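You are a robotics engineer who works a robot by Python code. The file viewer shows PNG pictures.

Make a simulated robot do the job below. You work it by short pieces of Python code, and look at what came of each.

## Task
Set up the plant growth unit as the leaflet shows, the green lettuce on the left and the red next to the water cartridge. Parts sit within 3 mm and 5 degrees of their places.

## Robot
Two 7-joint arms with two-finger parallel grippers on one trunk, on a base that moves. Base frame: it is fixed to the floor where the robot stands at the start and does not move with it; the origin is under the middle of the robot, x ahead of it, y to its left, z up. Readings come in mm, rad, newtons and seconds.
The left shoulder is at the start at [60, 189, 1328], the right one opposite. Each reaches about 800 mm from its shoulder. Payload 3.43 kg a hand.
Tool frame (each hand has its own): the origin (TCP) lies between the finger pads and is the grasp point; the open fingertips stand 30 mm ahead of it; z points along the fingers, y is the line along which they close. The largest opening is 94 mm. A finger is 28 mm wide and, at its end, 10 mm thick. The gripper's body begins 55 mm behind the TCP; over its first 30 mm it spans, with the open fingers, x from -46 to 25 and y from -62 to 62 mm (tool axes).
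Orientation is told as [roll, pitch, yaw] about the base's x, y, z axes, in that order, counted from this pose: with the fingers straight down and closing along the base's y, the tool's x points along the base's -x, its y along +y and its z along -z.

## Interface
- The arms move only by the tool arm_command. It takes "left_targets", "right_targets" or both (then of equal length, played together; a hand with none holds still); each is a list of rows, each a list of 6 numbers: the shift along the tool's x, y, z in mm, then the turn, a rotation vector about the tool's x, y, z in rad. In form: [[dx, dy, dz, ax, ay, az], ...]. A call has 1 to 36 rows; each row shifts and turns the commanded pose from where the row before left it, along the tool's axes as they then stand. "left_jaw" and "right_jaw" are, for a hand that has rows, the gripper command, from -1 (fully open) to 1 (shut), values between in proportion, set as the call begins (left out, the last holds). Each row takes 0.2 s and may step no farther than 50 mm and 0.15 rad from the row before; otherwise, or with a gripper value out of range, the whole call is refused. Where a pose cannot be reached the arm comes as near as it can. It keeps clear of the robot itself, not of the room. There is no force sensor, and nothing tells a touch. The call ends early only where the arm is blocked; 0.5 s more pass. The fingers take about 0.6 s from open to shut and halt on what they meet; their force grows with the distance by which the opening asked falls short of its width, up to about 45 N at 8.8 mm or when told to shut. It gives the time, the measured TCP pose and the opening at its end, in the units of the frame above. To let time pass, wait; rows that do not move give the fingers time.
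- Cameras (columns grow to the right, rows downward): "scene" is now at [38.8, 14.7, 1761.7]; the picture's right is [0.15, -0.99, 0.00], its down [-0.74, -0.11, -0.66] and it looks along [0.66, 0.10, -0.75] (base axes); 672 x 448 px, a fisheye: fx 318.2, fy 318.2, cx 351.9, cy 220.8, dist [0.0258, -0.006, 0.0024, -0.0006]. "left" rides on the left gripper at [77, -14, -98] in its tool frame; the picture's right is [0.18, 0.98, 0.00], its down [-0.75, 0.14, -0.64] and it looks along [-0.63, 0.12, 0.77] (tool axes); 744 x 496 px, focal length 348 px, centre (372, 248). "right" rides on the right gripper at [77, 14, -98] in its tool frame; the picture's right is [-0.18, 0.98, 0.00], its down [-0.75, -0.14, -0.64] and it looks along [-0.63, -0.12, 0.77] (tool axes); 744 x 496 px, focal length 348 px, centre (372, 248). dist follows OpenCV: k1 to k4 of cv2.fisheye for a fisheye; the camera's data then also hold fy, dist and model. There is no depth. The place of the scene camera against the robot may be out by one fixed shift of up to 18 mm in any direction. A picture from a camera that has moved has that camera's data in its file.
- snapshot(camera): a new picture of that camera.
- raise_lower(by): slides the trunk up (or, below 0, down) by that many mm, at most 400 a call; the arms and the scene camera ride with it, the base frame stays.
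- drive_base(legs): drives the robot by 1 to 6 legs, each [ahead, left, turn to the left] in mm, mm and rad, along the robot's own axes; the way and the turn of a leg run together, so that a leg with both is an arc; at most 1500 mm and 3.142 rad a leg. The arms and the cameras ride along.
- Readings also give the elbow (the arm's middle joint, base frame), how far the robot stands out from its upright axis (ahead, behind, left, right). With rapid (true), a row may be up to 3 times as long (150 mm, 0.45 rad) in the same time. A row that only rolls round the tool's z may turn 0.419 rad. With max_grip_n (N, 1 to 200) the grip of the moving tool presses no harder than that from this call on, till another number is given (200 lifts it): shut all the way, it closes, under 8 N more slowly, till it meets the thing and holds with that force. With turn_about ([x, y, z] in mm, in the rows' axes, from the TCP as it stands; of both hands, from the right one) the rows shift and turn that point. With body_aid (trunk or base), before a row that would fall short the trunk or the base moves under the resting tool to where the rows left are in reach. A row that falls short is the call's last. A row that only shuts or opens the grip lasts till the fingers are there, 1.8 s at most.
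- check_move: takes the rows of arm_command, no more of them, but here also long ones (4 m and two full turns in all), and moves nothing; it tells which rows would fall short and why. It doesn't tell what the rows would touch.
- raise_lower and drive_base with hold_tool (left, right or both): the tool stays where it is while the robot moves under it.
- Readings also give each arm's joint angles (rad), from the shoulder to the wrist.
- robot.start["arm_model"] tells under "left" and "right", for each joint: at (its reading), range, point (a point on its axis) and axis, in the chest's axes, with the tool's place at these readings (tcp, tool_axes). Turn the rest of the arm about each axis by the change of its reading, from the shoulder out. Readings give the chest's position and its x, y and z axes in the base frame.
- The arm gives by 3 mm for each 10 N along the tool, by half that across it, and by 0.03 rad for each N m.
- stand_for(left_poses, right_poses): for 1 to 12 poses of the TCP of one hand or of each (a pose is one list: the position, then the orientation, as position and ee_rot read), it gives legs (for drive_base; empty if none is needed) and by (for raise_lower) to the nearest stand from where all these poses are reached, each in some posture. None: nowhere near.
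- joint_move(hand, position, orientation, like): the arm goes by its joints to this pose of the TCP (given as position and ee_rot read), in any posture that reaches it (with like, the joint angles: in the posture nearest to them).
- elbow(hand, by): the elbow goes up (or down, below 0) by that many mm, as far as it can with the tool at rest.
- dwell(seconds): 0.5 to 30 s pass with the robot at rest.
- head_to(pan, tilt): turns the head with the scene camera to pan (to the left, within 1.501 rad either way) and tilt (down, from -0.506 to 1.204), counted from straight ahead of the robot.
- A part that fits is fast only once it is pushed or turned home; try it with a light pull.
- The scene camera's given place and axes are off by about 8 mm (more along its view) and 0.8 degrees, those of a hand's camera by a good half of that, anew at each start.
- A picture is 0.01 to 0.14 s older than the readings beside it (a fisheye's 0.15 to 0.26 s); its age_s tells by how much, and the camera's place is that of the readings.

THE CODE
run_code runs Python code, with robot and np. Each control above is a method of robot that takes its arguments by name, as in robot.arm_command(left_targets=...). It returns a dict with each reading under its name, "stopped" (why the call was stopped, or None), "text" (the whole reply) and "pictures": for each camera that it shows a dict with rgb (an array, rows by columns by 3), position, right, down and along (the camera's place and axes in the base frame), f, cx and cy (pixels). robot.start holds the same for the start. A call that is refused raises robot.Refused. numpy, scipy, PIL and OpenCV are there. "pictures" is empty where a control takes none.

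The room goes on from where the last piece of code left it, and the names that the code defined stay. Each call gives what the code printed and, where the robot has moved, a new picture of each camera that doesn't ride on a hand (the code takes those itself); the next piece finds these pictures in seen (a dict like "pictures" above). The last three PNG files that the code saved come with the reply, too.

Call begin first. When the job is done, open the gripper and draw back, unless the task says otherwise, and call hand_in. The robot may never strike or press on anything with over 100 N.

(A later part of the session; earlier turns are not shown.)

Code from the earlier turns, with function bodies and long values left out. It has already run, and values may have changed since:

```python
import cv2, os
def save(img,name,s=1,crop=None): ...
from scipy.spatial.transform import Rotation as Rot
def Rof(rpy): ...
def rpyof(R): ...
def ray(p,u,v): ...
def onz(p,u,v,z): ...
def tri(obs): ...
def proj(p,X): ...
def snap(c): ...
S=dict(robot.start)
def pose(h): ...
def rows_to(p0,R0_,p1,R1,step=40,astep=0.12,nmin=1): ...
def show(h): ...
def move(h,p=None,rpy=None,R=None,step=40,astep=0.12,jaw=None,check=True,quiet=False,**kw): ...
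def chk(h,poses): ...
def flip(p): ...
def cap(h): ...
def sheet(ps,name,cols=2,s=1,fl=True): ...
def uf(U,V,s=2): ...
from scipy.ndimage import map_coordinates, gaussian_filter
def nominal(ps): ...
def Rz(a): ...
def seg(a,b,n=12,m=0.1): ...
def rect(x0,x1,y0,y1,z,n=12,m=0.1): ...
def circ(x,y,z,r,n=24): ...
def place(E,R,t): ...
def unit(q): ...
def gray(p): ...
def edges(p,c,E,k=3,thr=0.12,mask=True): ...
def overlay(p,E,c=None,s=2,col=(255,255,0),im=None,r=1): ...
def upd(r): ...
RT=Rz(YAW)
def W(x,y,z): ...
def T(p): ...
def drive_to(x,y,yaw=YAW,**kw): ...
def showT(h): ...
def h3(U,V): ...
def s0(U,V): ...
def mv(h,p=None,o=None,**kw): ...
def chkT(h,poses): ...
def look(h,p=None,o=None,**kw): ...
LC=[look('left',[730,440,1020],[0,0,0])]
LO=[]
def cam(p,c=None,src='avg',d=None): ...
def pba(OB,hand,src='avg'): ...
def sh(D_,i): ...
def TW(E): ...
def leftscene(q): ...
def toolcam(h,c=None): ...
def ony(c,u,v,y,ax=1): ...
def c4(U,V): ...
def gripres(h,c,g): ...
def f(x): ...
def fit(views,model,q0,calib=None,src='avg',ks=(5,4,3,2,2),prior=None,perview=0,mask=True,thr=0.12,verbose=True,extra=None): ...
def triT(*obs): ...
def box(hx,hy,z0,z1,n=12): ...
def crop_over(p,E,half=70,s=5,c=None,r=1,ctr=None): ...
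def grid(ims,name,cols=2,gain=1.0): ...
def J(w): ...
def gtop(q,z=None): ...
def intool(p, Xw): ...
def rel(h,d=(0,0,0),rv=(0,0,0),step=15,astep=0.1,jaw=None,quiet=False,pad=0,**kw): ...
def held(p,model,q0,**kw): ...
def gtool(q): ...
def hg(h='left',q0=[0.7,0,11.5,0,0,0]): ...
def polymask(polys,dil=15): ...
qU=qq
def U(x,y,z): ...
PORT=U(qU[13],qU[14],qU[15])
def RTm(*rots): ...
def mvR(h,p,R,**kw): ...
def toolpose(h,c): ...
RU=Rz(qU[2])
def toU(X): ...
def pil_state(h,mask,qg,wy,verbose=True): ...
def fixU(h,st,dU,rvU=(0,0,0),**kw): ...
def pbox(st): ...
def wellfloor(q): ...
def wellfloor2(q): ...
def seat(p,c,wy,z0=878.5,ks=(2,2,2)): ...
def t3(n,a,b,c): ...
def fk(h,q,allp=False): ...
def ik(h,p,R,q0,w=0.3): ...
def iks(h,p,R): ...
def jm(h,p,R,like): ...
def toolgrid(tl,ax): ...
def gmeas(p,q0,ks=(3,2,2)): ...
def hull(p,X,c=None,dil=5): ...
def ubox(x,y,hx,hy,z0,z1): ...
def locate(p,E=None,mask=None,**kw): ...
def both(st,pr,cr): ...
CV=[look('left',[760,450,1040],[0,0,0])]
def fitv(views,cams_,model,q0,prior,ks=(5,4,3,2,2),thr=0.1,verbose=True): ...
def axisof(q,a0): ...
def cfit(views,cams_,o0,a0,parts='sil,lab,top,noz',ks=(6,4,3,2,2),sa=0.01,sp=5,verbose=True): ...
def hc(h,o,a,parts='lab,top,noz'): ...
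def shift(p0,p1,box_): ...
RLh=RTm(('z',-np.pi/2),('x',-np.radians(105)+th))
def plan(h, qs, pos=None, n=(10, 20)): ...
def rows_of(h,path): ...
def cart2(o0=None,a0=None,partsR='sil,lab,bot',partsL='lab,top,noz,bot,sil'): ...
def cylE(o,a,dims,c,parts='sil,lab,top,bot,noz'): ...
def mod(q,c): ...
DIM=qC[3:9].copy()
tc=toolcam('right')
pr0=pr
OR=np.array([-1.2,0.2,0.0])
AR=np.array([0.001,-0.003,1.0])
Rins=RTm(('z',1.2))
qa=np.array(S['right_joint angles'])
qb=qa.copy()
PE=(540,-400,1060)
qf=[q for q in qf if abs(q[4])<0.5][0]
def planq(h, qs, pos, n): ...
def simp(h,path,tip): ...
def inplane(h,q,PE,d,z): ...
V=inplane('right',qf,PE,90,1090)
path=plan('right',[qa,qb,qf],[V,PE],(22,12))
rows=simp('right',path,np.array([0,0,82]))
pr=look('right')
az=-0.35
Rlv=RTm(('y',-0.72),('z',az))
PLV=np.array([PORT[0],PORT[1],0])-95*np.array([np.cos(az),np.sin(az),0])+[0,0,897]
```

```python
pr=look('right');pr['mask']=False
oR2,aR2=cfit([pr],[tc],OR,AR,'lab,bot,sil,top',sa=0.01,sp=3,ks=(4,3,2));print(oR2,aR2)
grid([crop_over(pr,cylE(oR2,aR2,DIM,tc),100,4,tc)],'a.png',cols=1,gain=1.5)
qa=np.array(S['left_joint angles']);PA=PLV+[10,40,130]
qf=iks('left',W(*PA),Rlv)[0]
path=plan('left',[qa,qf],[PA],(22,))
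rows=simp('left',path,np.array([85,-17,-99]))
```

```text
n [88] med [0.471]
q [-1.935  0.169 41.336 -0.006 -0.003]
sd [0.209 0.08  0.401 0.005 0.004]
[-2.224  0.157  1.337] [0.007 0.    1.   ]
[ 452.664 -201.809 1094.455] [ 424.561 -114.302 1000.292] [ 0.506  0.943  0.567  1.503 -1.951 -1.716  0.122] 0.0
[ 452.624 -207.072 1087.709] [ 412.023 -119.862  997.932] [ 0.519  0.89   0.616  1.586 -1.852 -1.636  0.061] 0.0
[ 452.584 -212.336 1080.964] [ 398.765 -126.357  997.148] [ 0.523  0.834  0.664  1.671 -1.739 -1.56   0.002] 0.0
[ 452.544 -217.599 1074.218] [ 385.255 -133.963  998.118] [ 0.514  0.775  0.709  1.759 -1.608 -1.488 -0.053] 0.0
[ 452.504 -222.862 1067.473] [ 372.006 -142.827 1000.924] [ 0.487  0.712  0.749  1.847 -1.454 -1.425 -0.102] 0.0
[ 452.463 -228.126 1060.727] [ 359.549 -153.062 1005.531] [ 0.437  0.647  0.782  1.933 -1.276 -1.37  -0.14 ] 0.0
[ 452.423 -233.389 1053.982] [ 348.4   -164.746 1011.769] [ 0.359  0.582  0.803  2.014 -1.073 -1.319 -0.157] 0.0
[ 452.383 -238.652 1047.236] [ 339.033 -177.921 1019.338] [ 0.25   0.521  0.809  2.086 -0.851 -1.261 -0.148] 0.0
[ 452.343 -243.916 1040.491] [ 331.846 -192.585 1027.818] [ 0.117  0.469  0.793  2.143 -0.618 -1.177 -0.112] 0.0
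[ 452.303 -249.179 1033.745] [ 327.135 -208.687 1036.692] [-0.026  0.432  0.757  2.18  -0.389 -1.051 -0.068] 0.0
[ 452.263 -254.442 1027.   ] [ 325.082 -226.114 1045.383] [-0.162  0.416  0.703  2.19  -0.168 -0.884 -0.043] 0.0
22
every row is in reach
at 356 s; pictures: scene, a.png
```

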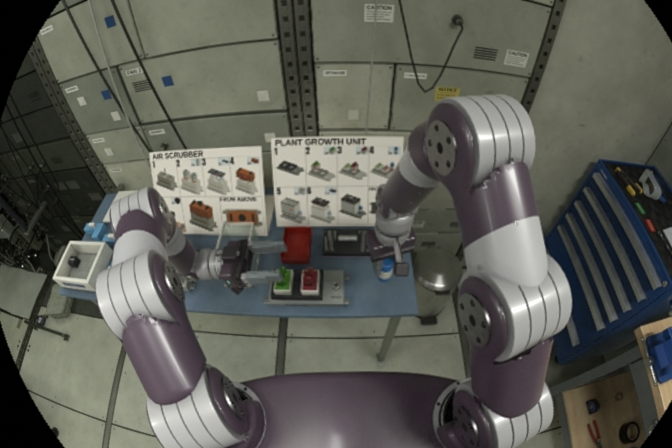

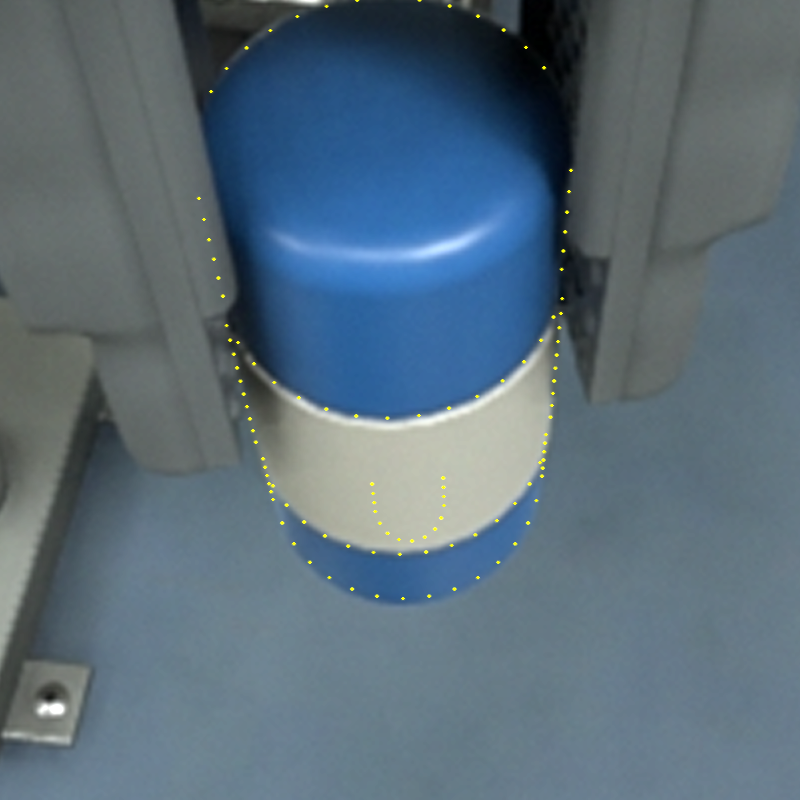

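```python
upd(robot.arm_command(left_targets=rows,left_jaw=-1));showT('left')
PLV=np.array([PORT[0],PORT[1],0])-122*np.array([np.cos(az),np.sin(az),0])+[0,0,900]
mvR('left',PLV+[0,0,50],Rlv,step=20);mvR('left',PLV,Rlv,step=10)
OR=np.array([-1.6,0.2,0.6]);AR=np.array([0.003,-0.002,1.0]);TIPR=OR+AR*DIM[4]
def tcp_for(z): return np.array([PORT[0],PORT[1],z])-RT.T@Rins@TIPR
mvR('right',tcp_for(950)+[0,-30,0],Rins,step=15,astep=0.08)
mvR('right',tcp_for(876),Rins,step=8)
pr=look('right');pl=cap('left')
save(flip(pr),'a.png',2);save(flip(pl),'b.png',2)
```

```text
left T [ 450.038 -255.716 1027.1  ] [ 0.004 -0.718 -0.353] w 93.9 J [-0.164, 0.417, 0.728, 2.182, -0.164, -0.899, -0.049]
left T [ 417.593 -285.676  948.3  ] [-0.007 -0.721 -0.344] w 93.9 J [-0.347, 0.674, 0.894, 1.983, -0.012, -1.131, 0.0]
left T [ 417.418 -285.816  903.5  ] [ 0.003 -0.717 -0.352] w 93.9 J [-0.358, 0.834, 0.922, 1.827, 0.0, -1.161, -0.005]
right T [ 532.178 -356.549 1031.3  ] [0.001 0.001 1.198] w 33.5 J [-0.44, 0.913, 0.007, 1.618, -0.002, 0.606, -0.747]
right T [ 530.253 -328.94   958.2  ] [-0.005  0.004  1.205] w 33.5 J [-0.497, 1.101, 0.04, 1.475, -0.01, 0.52, -0.691]
at 371 s; pictures: scene, a.png, b.png
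```

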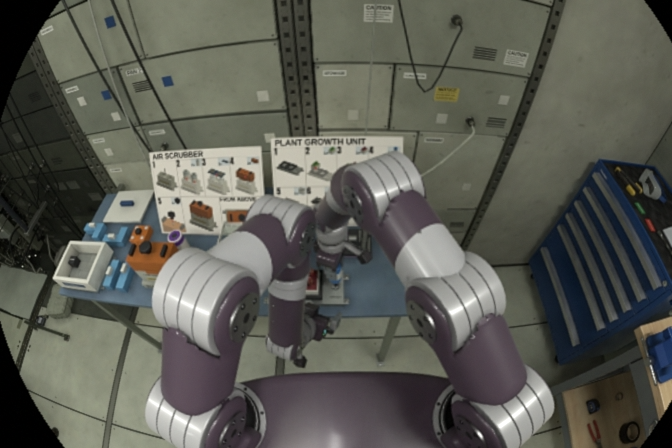

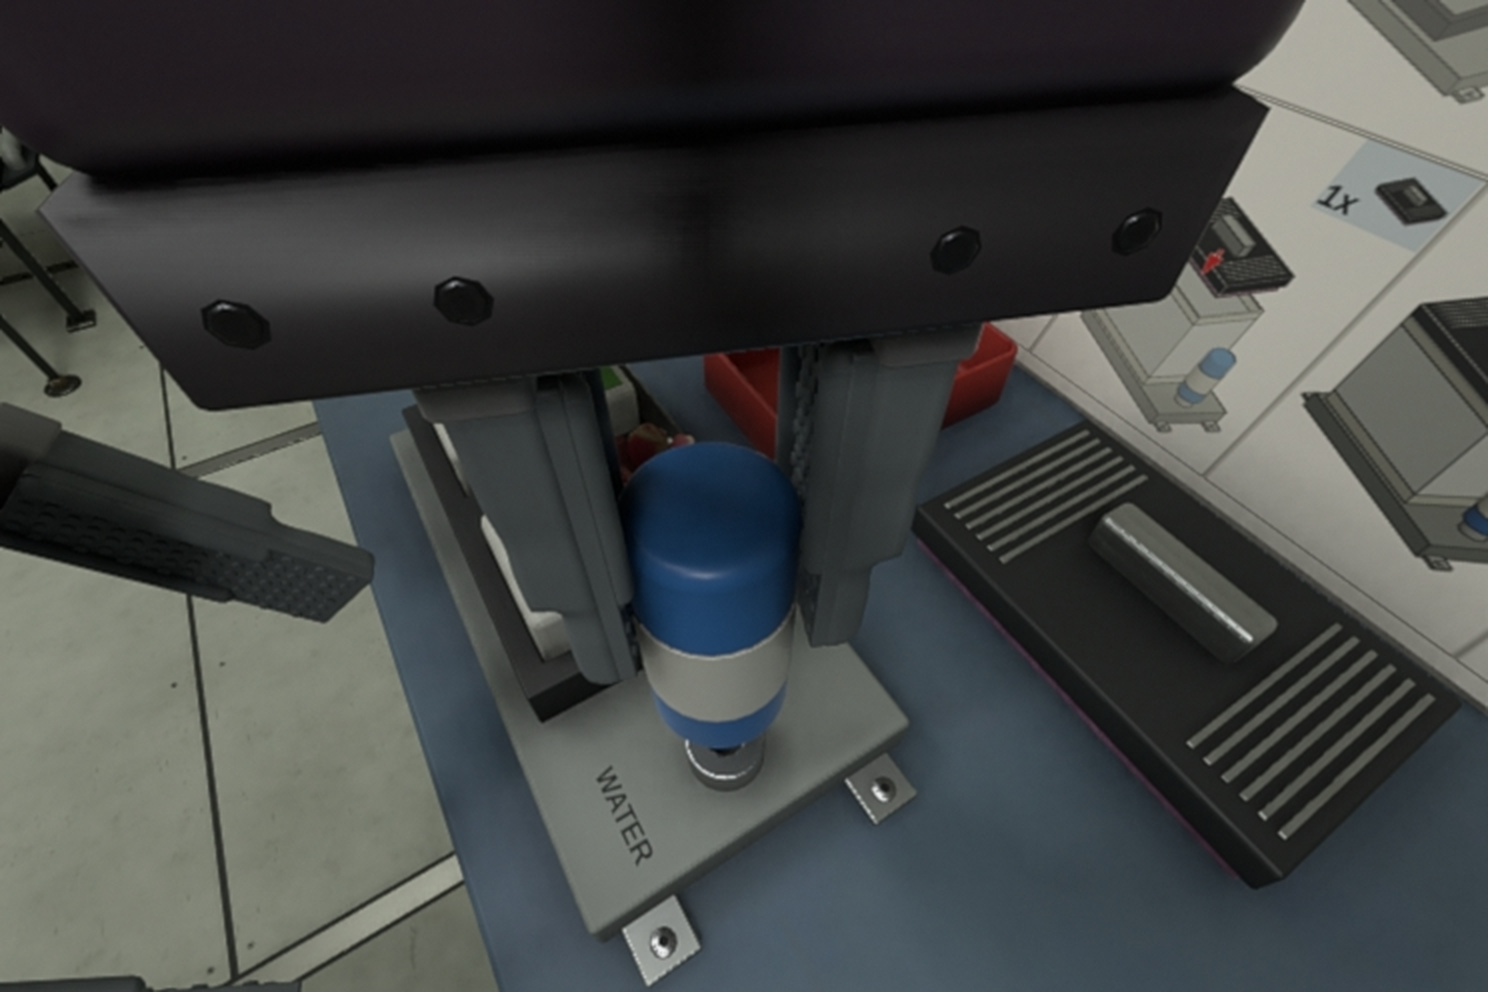

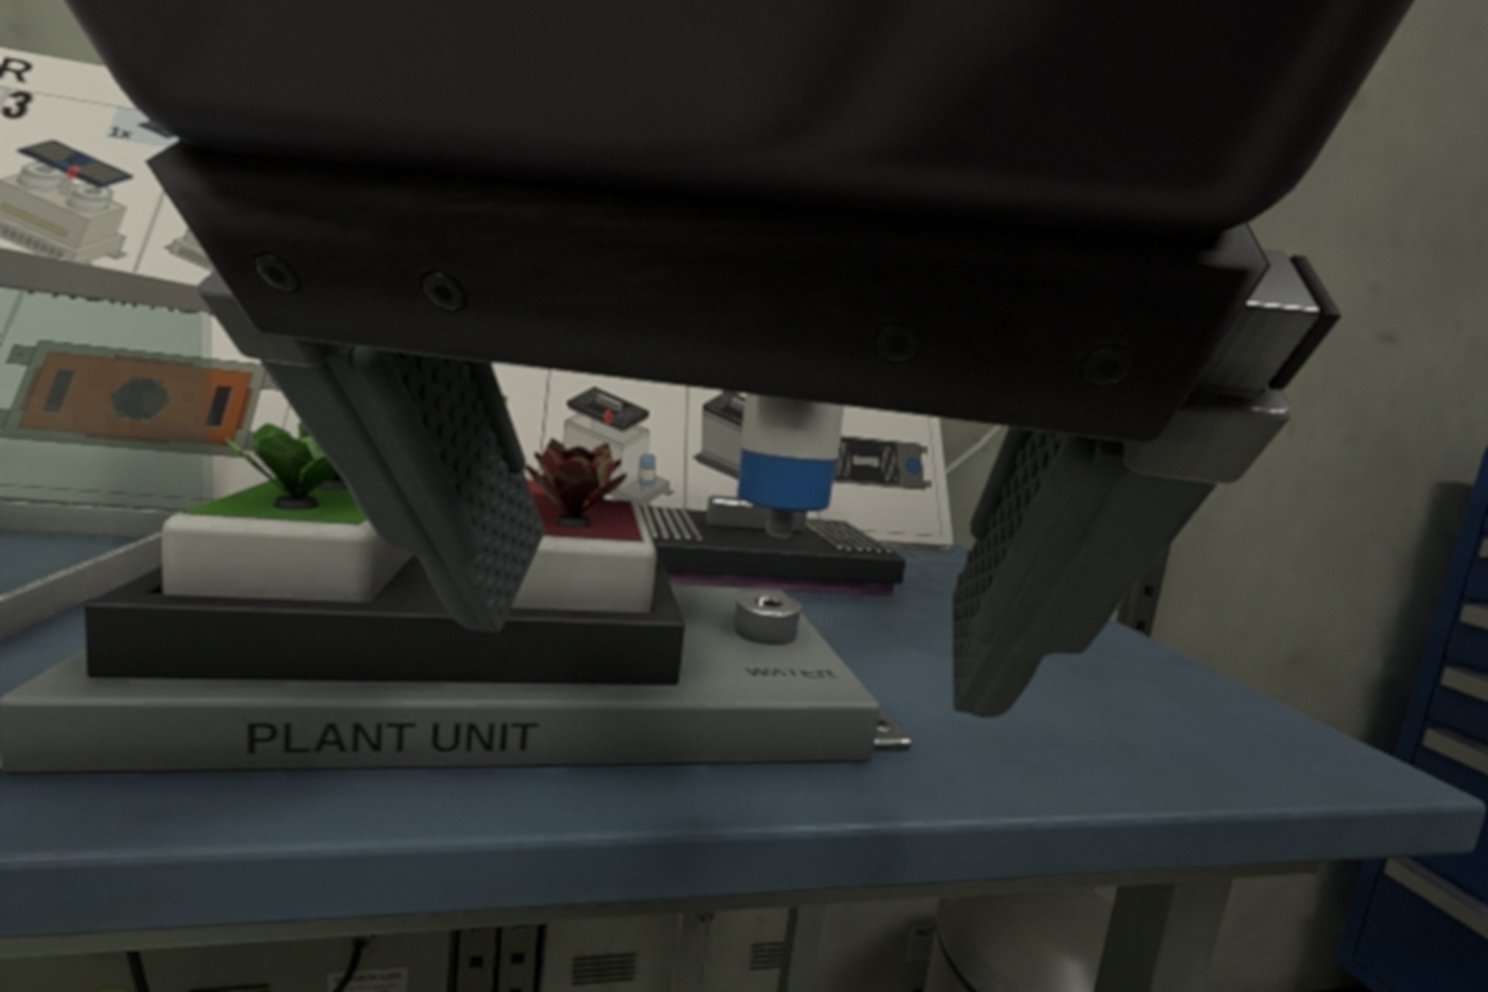

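```python
def portE(P,c,r=12.0,h=10.5,far=True):
    a=np.array([0,0,1.]);v=c['position']-P;w=v-v[2]*a;D=np.linalg.norm(w);e1=w/D;e2=np.cross(a,e1)
    def arc(s,rr,a0,a1,n):
        t=np.linspace(a0,a1,n)[:,None];return np.hstack([P+s*a+rr*(np.cos(t)*e1+np.sin(t)*e2),-np.sin(t)*e1+np.cos(t)*e2])
    th=np.arccos(r/D)
    E=[seg(P-h*a+r*(np.cos(th)*e1+sg*np.sin(th)*e2),P-0.5*a+r*(np.cos(th)*e1+sg*np.sin(th)*e2),8) for sg in(-1,1)]+[arc(-h,r,-1.3,1.3,20)]
    if far: E+=[arc(-0.2,r-0.2,1.7,2.5,6),arc(-0.2,r-0.2,-2.5,-1.7,6)]
    return np.vstack(E)
PW=W(*PORT)+[0,0,0.6]
def ins_state(show=True):
    pr=look('right');pl=cap('left');cr,cl=cam(pr),cam(pl);tR,RR=toolpose('right',cr);o0=tR+RR@OR;a0=RR@AR
    pl['mask']=True;pr['mask']=False
    def oa(q): a=axisof(q[3:5],a0);return q[:3]-60*a,a
    q=fitv([pr,pl],[cr,cl],lambda q,c:cylE(*oa(q),DIM,c,'lab,sil' if c is cr else 'lab,sil,top,noz'),np.r_[o0+60*a0,0,0],[2,2,2,.006,.006],(4,3,2,2),verbose=False)
    o,a=oa(q);tip=o+a*DIM[4]
    pr2=dict(pr);pr2['mask']=hull(pr,np.vstack([circ(0,0,0,17.5)[:,:3]@Rot.align_vectors([a],[[0,0,1]])[0].as_matrix().T+o+a*s for s in(0,DIM[3])]),cr,5)
    P=fitv([pr2,pl],[cr,cl],lambda q,c:portE(q[:3],c,q[3],far=c is cl),np.r_[PW,12],[2,2,2,.2],(4,3,2,2),verbose=False);r=P[3];P=P[:3]
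    e=RU.T@(tip-P);print('tip-port',e,'axis',RU.T@a,'port err',P-PW,'r',round(r,2),'| in tool',RR.T@(o-tR),RR.T@a)
    if show: grid([crop_over(pr,np.vstack([cylE(o,a,DIM,cr,'lab,sil'),portE(P,cr,r,far=False)]),65,6,cr,ctr=P+[0,0,25]),crop_over(pl,np.vstack([cylE(o,a,DIM,cl,'lab,sil,top,noz'),portE(P,cl,r)]),65,6,cl,ctr=P+[0,0,20])],'a.png',gain=1.6)
    return dict(e=e,R=RR,a=RU.T@a,pr=pr,pl=pl,o=o,aw=a,P=P)
st=ins_state()
```

```text
tip-port [-0.368  0.702 26.039] axis [ 0.004 -0.01  -1.   ] port err [-0.732 -0.467 -0.856] r 11.93 | in tool [-1.915  0.301  0.995] [ 0.005 -0.002  1.   ]
at 371 s; pictures: scene, a.png
```

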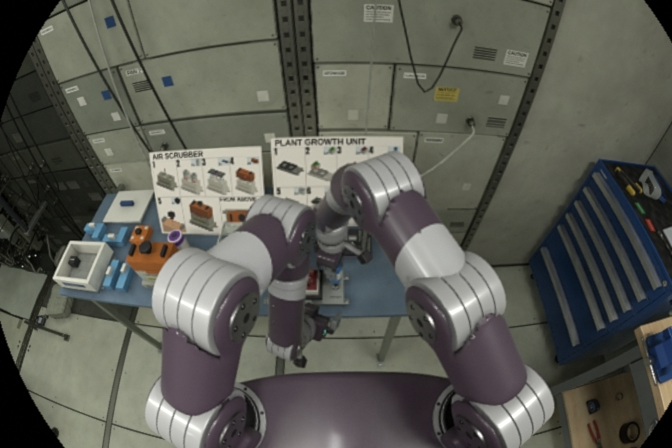

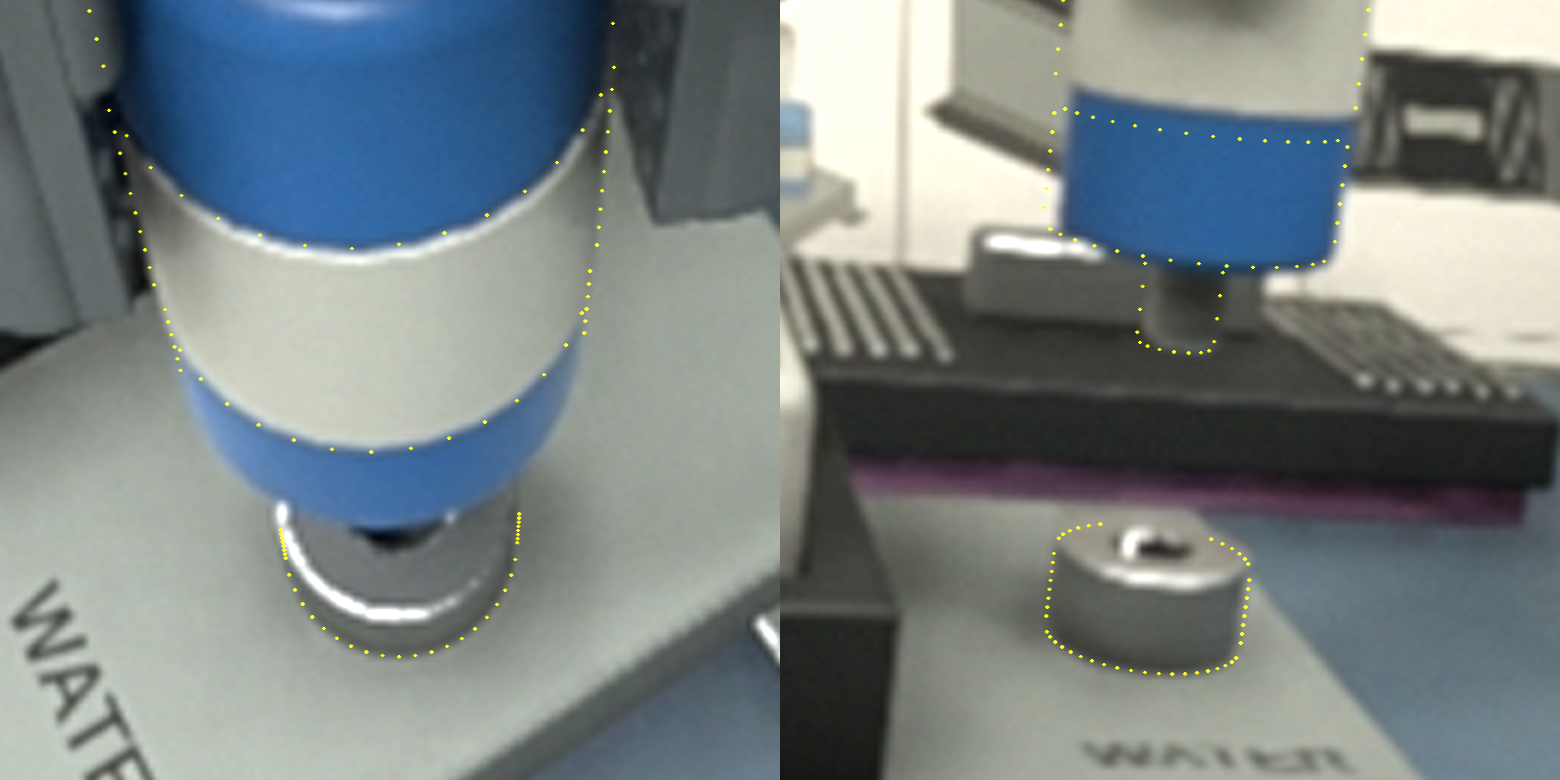

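```python
pr,pl=st['pr'],st['pl'];cr,cl=cam(pr),cam(pl);o0,a0=st['o'],st['aw']
vs=[LC[0],LO[2],LO[4]]+CV+[pr,pl];cs=[cam(p) for p in vs[:6]]+[cr,cl]
def mod(q,c):
    i=[k is c for k in cs].index(True);d=q[3:9]
    if i<6: return cylE(W(*q[:3])+q[14+3*i:17+3*i],np.array([0,0,1.]),d,c)
    a=axisof(q[12:14],a0);return cylE(q[9:12]-60*a,a,d,c,'lab,sil,top,bot' if i==6 else 'lab,sil,top,noz')
qC2=fitv(vs,cs,mod,np.r_[818.2,384.6,821,16.4,21,52,69,81.6,4.3,o0+60*a0+RU@[0,-0.8,0],0,0,np.zeros(18)],np.r_[5,5,3,3,8,8,8,8,2,3,3,3,.006,.006,np.ones(18)*0.7],ks=(4,3,3,2,2))
grid([crop_over(vs[i],mod(qC2,cs[i]),h_,s_,cs[i]) for i,h_,s_ in((6,100,4),(7,50,8),(5,80,5),(0,50,8))],'a.png',gain=1.5)
```

```text
n [101, 107, 107, 89, 104, 108, 87, 43] med [0.225 0.234 0.227 0.246 0.241 0.305 0.403 0.452]
q [ 818.261  384.497  820.438   17.083   22.483   54.284   69.836   82.18     4.567  449.95  -430.859  898.079   -0.003    0.003    0.146   -0.031
    0.291   -0.945    0.12    -0.378   -0.731    0.569   -0.099    0.807    0.4      0.347    0.601    0.245   -0.029    0.122   -1.305   -0.162]
sd [0.358 0.354 0.636 0.051 0.231 0.242 0.27  0.309 0.107 0.118 0.124 0.265 0.003 0.003 0.414 0.346 0.553 0.318 0.397 0.503 0.406 0.355 0.543 0.372
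 0.345 0.596 0.338 0.428 0.549 0.358 0.438 0.483]
at 371 s; pictures: a.png
```

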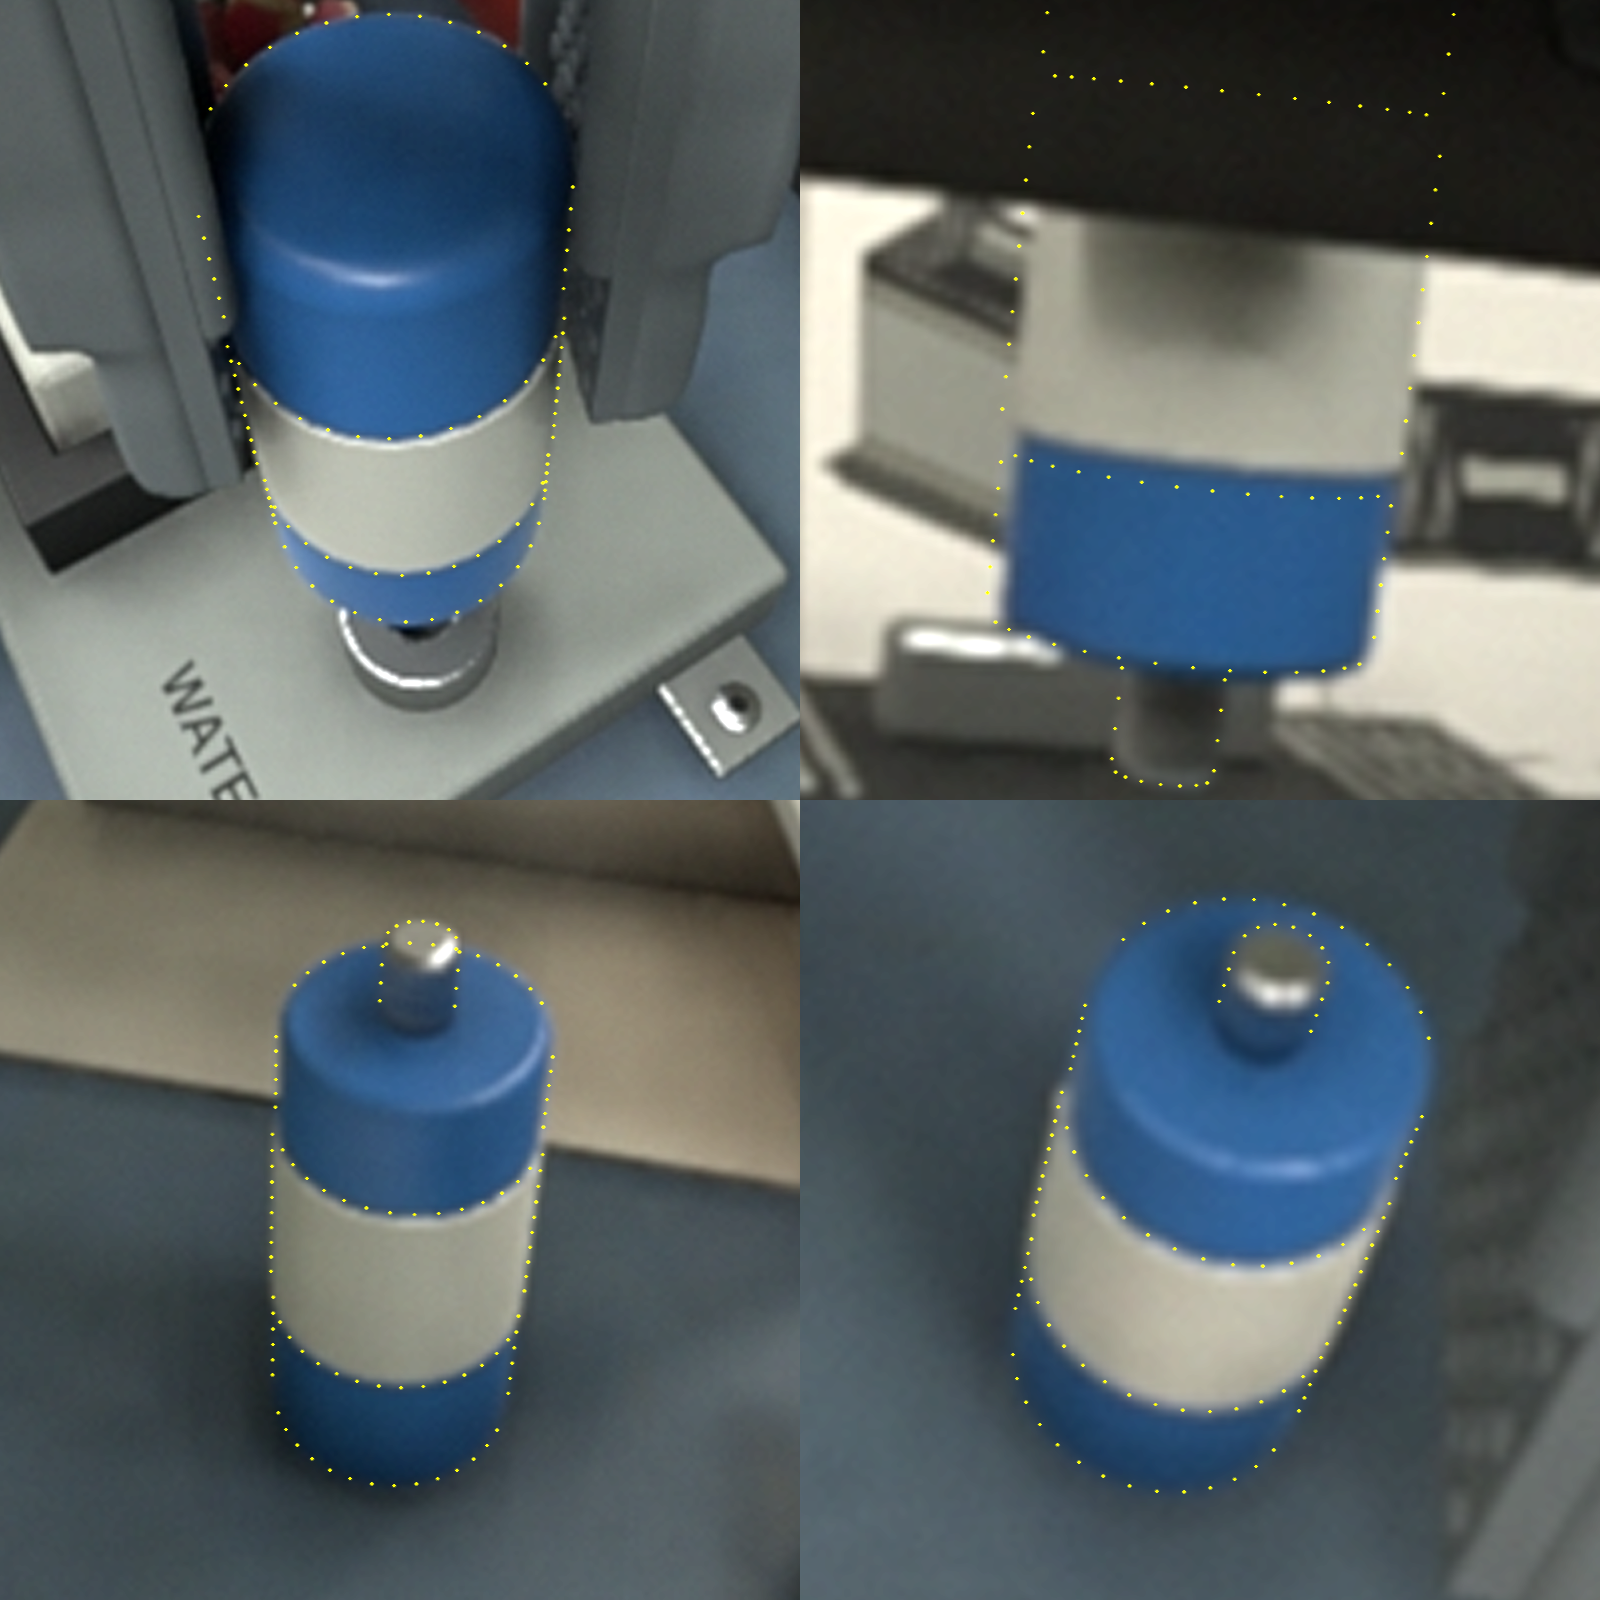

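```python
def ins_state(show=True):
    pr=look('right');pl=cap('left');cr,cl=cam(pr),cam(pl);tR,RR=toolpose('right',cr);o0=tR+RR@OR;a0=RR@AR
    pl['mask']=True;pr['mask']=False
    def oa(q): a=axisof(q[3:5],a0);return q[:3]-60*a,a
    def m(q,c):
        if c is cr: return cylE(*oa(q),np.r_[q[5],DIM[1:]],c,'lab,sil')
        return cylE(*oa(q),np.r_[q[6],DIM[1],q[7],DIM[3],DIM[4],q[8]],c,'lab,sil,top,noz')
    q=fitv([pr,pl],[cr,cl],m,np.r_[o0+60*a0,0,0,17.1,16.6,51.5,4.4],[2,2,2,.005,.005,.3,.6,1,.4],(4,3,2,2),verbose=False)
    o,a=oa(q);tip=o+a*DIM[4]
    def hm(p,c): return hull(p,np.vstack([circ(0,0,0,17.5)[:,:3]@Rot.align_vectors([a],[[0,0,1]])[0].as_matrix().T+o+a*s for s in(0,DIM[3])]),c,5)
    pr2=dict(pr);pr2['mask']=hm(pr,cr);pl2=dict(pl);pl2['mask']=hm(pl,cl)
    # the plate's edges help the right view where the port is hidden
    def pm(q,c):
        E=portE(q[:3],c,q[3],far=False)
        if c is cr:
            F=unit(qU)[-48:-24].copy();F[:,:3]+=q[:3]-PW+RU@np.array([PLO[0],PLO[1],0]);E=np.vstack([E,F])
        return E
    Pq=fitv([pr2,pl2],[cr,cl],pm,np.r_[PW,12],[2,2,2,.2],(4,3,2,2),verbose=False);r=Pq[3];P=Pq[:3]
    e=RU.T@(tip-P);print('tip-port',e,'axis',RU.T@a,'port err',P-PW,'r',q[5:],'| in tool',RR.T@(o-tR),RR.T@a)
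    if show: grid([crop_over(pr,np.vstack([m(q,cr),pm(Pq,cr)]),130,3,cr,ctr=P+[0,0,25]),crop_over(pl,np.vstack([m(q,cl),pm(Pq,cl)]),39,10,cl,ctr=P+[0,0,10])],'a.png',gain=1.6)
    return dict(e=e,R=RR,a=RU.T@a,pr=pr,pl=pl,o=o,aw=a,P=P)
PLO=[0,0]
OR=np.array([-1.9,0.25,1.0]);AR=np.array([0.004,-0.002,1.0])
st=ins_state(False)
# tilt correction about the nozzle tip
rv=np.cross(st['a'],[0,0,-1.]);print(rv)
fixU('right',st,[-0.6*st['e'][0],-0.6*st['e'][1],8-st['e'][2]],0.7*rv,step=4,turn_about=[-1.6,0,82.])
st=ins_state()
```

```text
tip-port [-0.696  0.048 26.173] axis [ 0.002 -0.011 -1.   ] port err [-0.654 -0.346 -0.914] r [16.833 16.686 51.628  4.572] | in tool [-1.461  0.203  0.922] [ 0.007 -0.     1.   ]
[0.011 0.002 0.   ]
right T [ 530.797 -330.051  940.5  ] [ 0.    -0.005  1.207] w 33.5 J [-0.492, 1.14, 0.051, 1.45, 0.007, 0.494, -0.709]
tip-port [-0.852 -0.573  9.204] axis [ 0.001  0.001 -1.   ] port err [ 0.276  0.137 -0.948] r [16.801 17.643 51.571  4.188] | in tool [-1.243  0.237  0.524] [0.005 0.    1.   ]
at 373 s; pictures: scene, a.png
```

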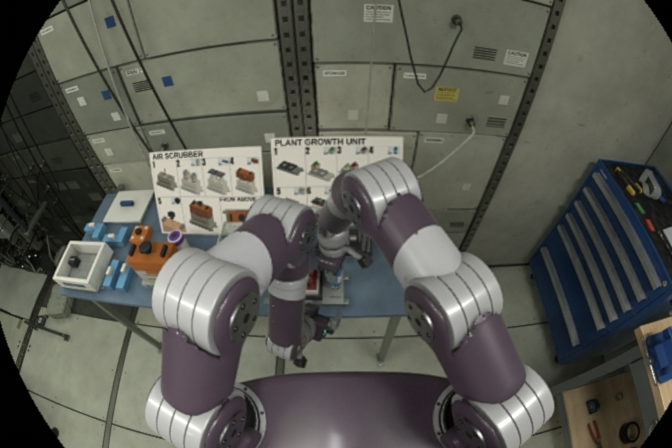

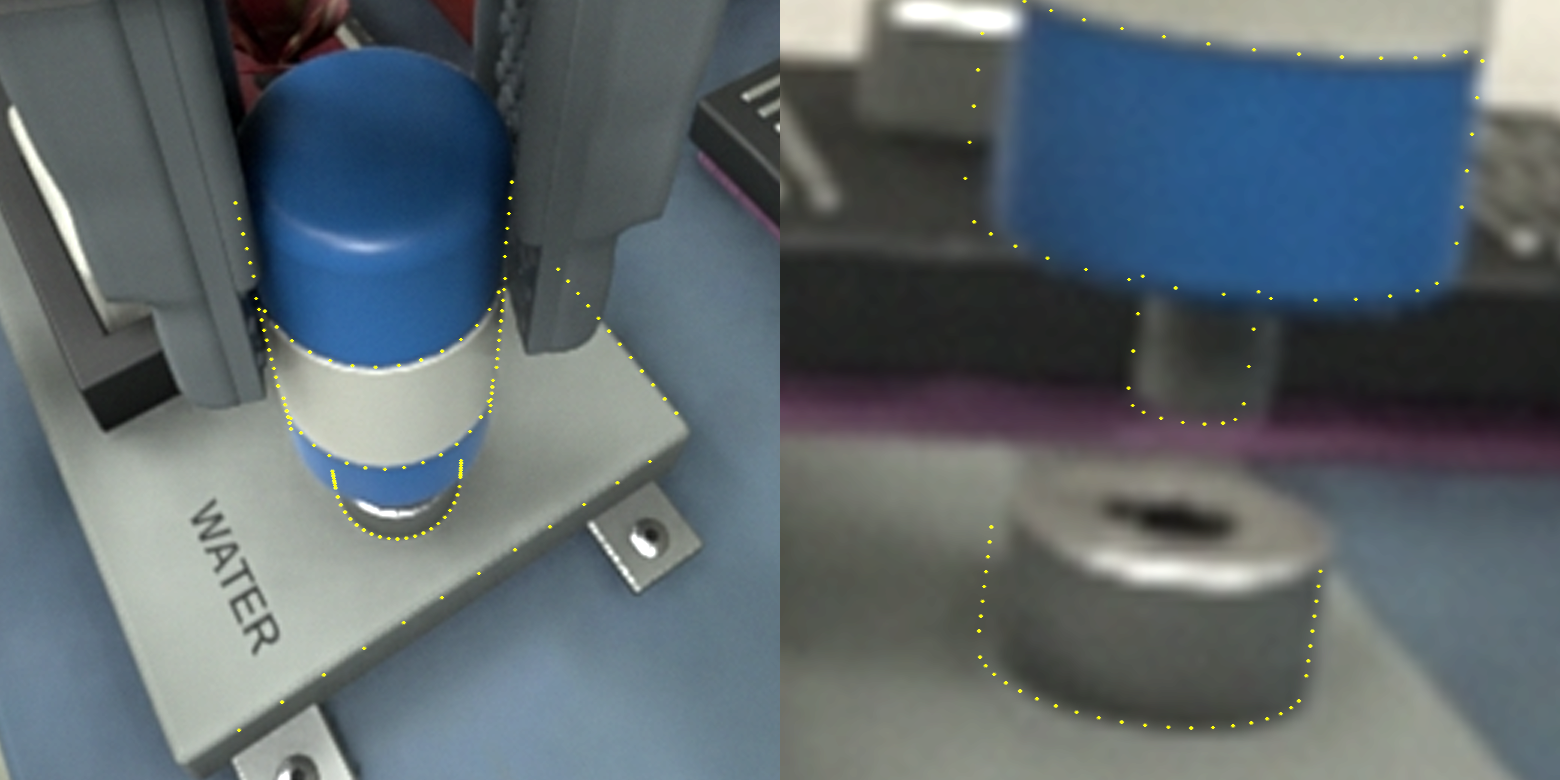

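```python
def rectify(p,c,P,xr=24,z0=-16,z1=44,s=13,plane='v'):
    v=c['position']-P;w=v*[1,1,0];e1=w/np.linalg.norm(w);ex=np.cross([0,0,1.],e1)
    xs=np.arange(-xr*s,xr*s+1)/s;zs=np.arange(z1*s,z0*s-1,-1)/s
    X=P+xs[None,:,None]*ex+zs[:,None,None]*np.array([0,0,1.])
    uv=proj(c,X.reshape(-1,3)).reshape(len(zs),len(xs),2).astype(np.float32)
    return cv2.remap(p['rgb'],uv[...,0],uv[...,1],cv2.INTER_CUBIC),xs,zs,ex
def symc(im,xs,zs,za,zb,r0,r1):
    # centre of mirror symmetry of the horizontal gradient magnitude, edges between r0 and r1
    a=im[(zs>=za)&(zs<=zb)].astype(float).mean(0);g=np.linalg.norm(np.gradient(gaussian_filter(a,(3,0)),axis=0),axis=1)
    L=(xs>-r1)&(xs<-r0);R_=(xs>r0)&(xs<r1);l=xs[L][g[L].argmax()];r=xs[R_][g[R_].argmax()];return round((l+r)/2,2),round((r-l)/2,2)
def rview(st,name='a.png'):
    ims=[]
    for p in(st['pl'],st['pr']):
        im,xs,zs,ex=rectify(p,cam(p),PW,*( (24,-16,44) if p['hand']=='left' else (24,-50,10)));print(p['hand'],'right dir in U',RU.T@ex)
        h=st['e'][2]
        if p['hand']=='left': print(' port',symc(im,xs,zs,-7,-3,9,15),' nozzle',symc(im,xs,zs,h+1,h+5,2.5,7.5),' body',symc(im,xs,zs,h+13,h+18,14,20),symc(im,xs,zs,h+22,h+27,14,20))
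        im=np.clip(im*1.6,0,255).astype(np.uint8)
        for x in(-17,-12,-5,0,5,12,17): im[::6,np.argmin(abs(xs-x))]=(255,255,0)
        ims.append(im)
    grid(ims,name)
rview(st)
```

```text
left right dir in U [-0.289 -0.957  0.   ]
 port (np.float64(0.54), np.float64(11.69))  nozzle (np.float64(1.77), np.float64(5.08))  body (np.float64(1.77), np.float64(17.15)) (np.float64(1.88), np.float64(16.35))
right right dir in U [ 0.893 -0.45   0.   ]
at 373 s; pictures: a.png
```

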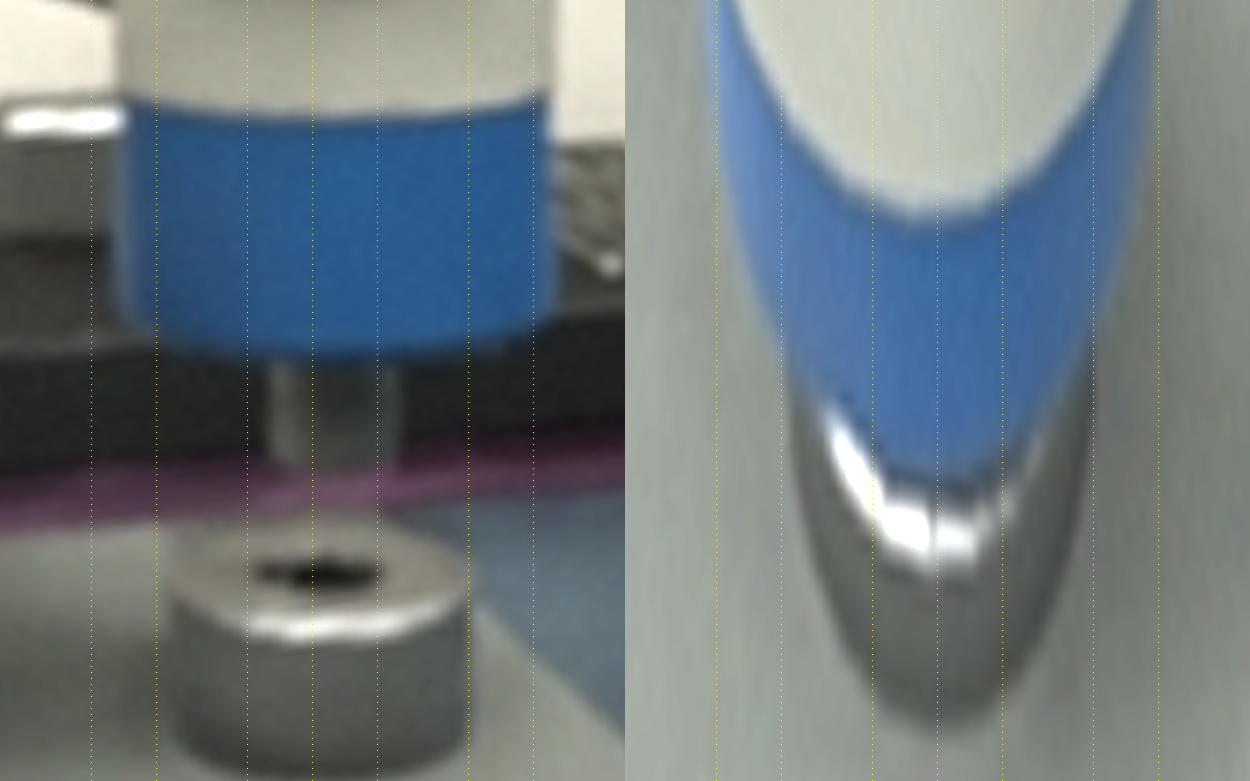

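```python
def direct(h_guess):
    pr=look('right');pl=cap('left');out=[];ims=[];dirs=[]
    tR,RR=toolpose('right',cam(pr));h=(tR+RR@(OR+AR*DIM[4]))[2]-PW[2]
    im,xs,zs,ex=rectify(pl,cam(pl),PW,24,-16,44);ims.append(im);dirs.append((RU.T@ex)[:2])
    a=symc(im,xs,zs,-8,-4,9,15);n=symc(im,xs,zs,max(h+2,3),max(h+6,6),2.5,7.5);b=symc(im,xs,zs,h+14,h+19,14,20);b2=symc(im,xs,zs,h+34,h+38,14,20)
    print('h',round(h,1),'L port',a,'noz',n,'body',b,b2);out.append(b[0]-a[0])
    im,xs,zs,ex=rectify(pr,cam(pr),PW,24,-50,10);ims.append(im);dirs.append((RU.T@ex)[:2])
    a=symc(im,xs,zs,-36,-33,6,12);b=symc(im,xs,zs,h-6,h-1,13,20);print('R port',a,'body',b,symc(im,xs,zs,h-16,h-13,11,18));out.append(b[0]-a[0])
    e=np.linalg.solve(np.array(dirs),out);print('e',e)
    for i in(0,1):
        ims[i]=np.clip(ims[i]*1.6,0,255).astype(np.uint8)
        for x in(-17,-12,-5,0,5,12,17): ims[i][::6,np.argmin(abs(xs-x))]=(255,255,0)
    grid(ims,'a.png');return dict(e=np.r_[e,h],R=RR,pr=pr,pl=pl)
fixU('right',st,[1.0,0.6,-4.5],step=2)
st=direct(4)
```

```text
right T [ 531.447 -328.787  936.7  ] [ 0.    -0.005  1.207] w 33.5 J [-0.492, 1.154, 0.051, 1.436, 0.007, 0.494, -0.71]
h 3.5 L port (np.float64(0.42), np.float64(11.73)) noz (np.float64(0.46), np.float64(4.46)) body (np.float64(1.19), np.float64(17.04)) (np.float64(1.19), np.float64(16.96))
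R port (np.float64(1.85), np.float64(7.92)) body (np.float64(-0.15), np.float64(13.46)) (np.float64(-0.27), np.float64(15.58))
e [-2.293 -0.114]
at 375 s; pictures: scene, a.png
```

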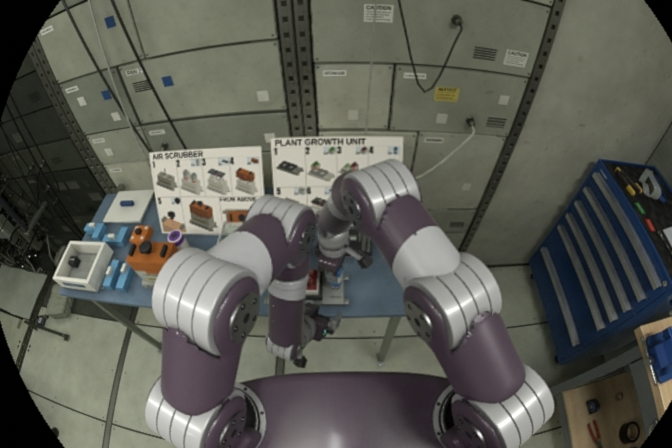

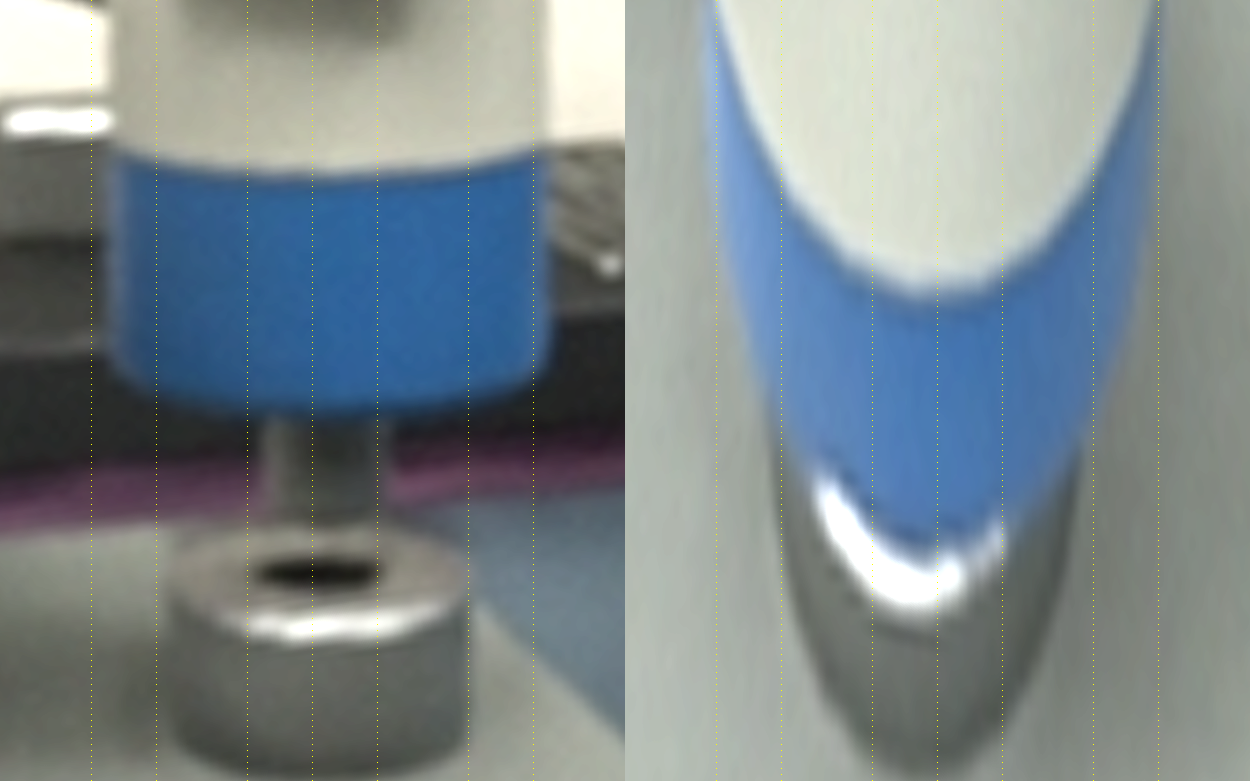

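```python
_d=direct
def direct():
    pr=look('right');pl=cap('left');out=[];ims=[];dirs=[]
    tR,RR=toolpose('right',cam(pr));h=(tR+RR@(OR+AR*DIM[4]))[2]-PW[2]
    im,xs,zs,ex=rectify(pl,cam(pl),PW,24,-16,44);ims.append(im);dirs.append((RU.T@ex)[:2])
    a=symc(im,xs,zs,-8,-4,9,15);b=symc(im,xs,zs,h+15,h+20,14,20);b2=symc(im,xs,zs,h+34,h+38,14,20)
    print('h',round(h,1),'L port',np.array(a),'body',np.array(b),np.array(b2));out.append(b[0]-a[0])
    im,xs,zs,ex=rectify(pr,cam(pr),PW,24,-55,5);ims.append(im);dirs.append((RU.T@ex)[:2])
    a=symc(im,xs,zs,-41,-39.5,6.5,13);b=symc(im,xs,zs,h-17,h-14,11,18);print('R port',np.array(a),'body',np.array(b));out.append(b[0]-a[0])
    e=np.linalg.solve(np.array(dirs),out);print('e',e)
    for i in(0,1):
        ims[i]=np.clip(ims[i]*1.6,0,255).astype(np.uint8)
        for x in(-17,-12,-5,0,5,12,17): ims[i][::6,np.argmin(abs(xs-x))]=(255,255,0)
    grid(ims,'a.png');return dict(e=np.r_[e,h],R=RR,pr=pr,pl=pl)
fixU('right',st,[-0.1,0.6,-1],step=2)
st=direct()
```

```text
right T [ 532.872 -328.277  934.8  ] [ 0.    -0.005  1.207] w 33.5 J [-0.494, 1.162, 0.049, 1.426, 0.007, 0.499, -0.709]
h 2.2 L port [ 0.42 11.73] body [-0.31 17.  ] [-0.31 16.92]
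R port [0.04 8.96] body [ 1.15 13.85]
e [1.4   0.341]
at 376 s; pictures: scene, a.png
```

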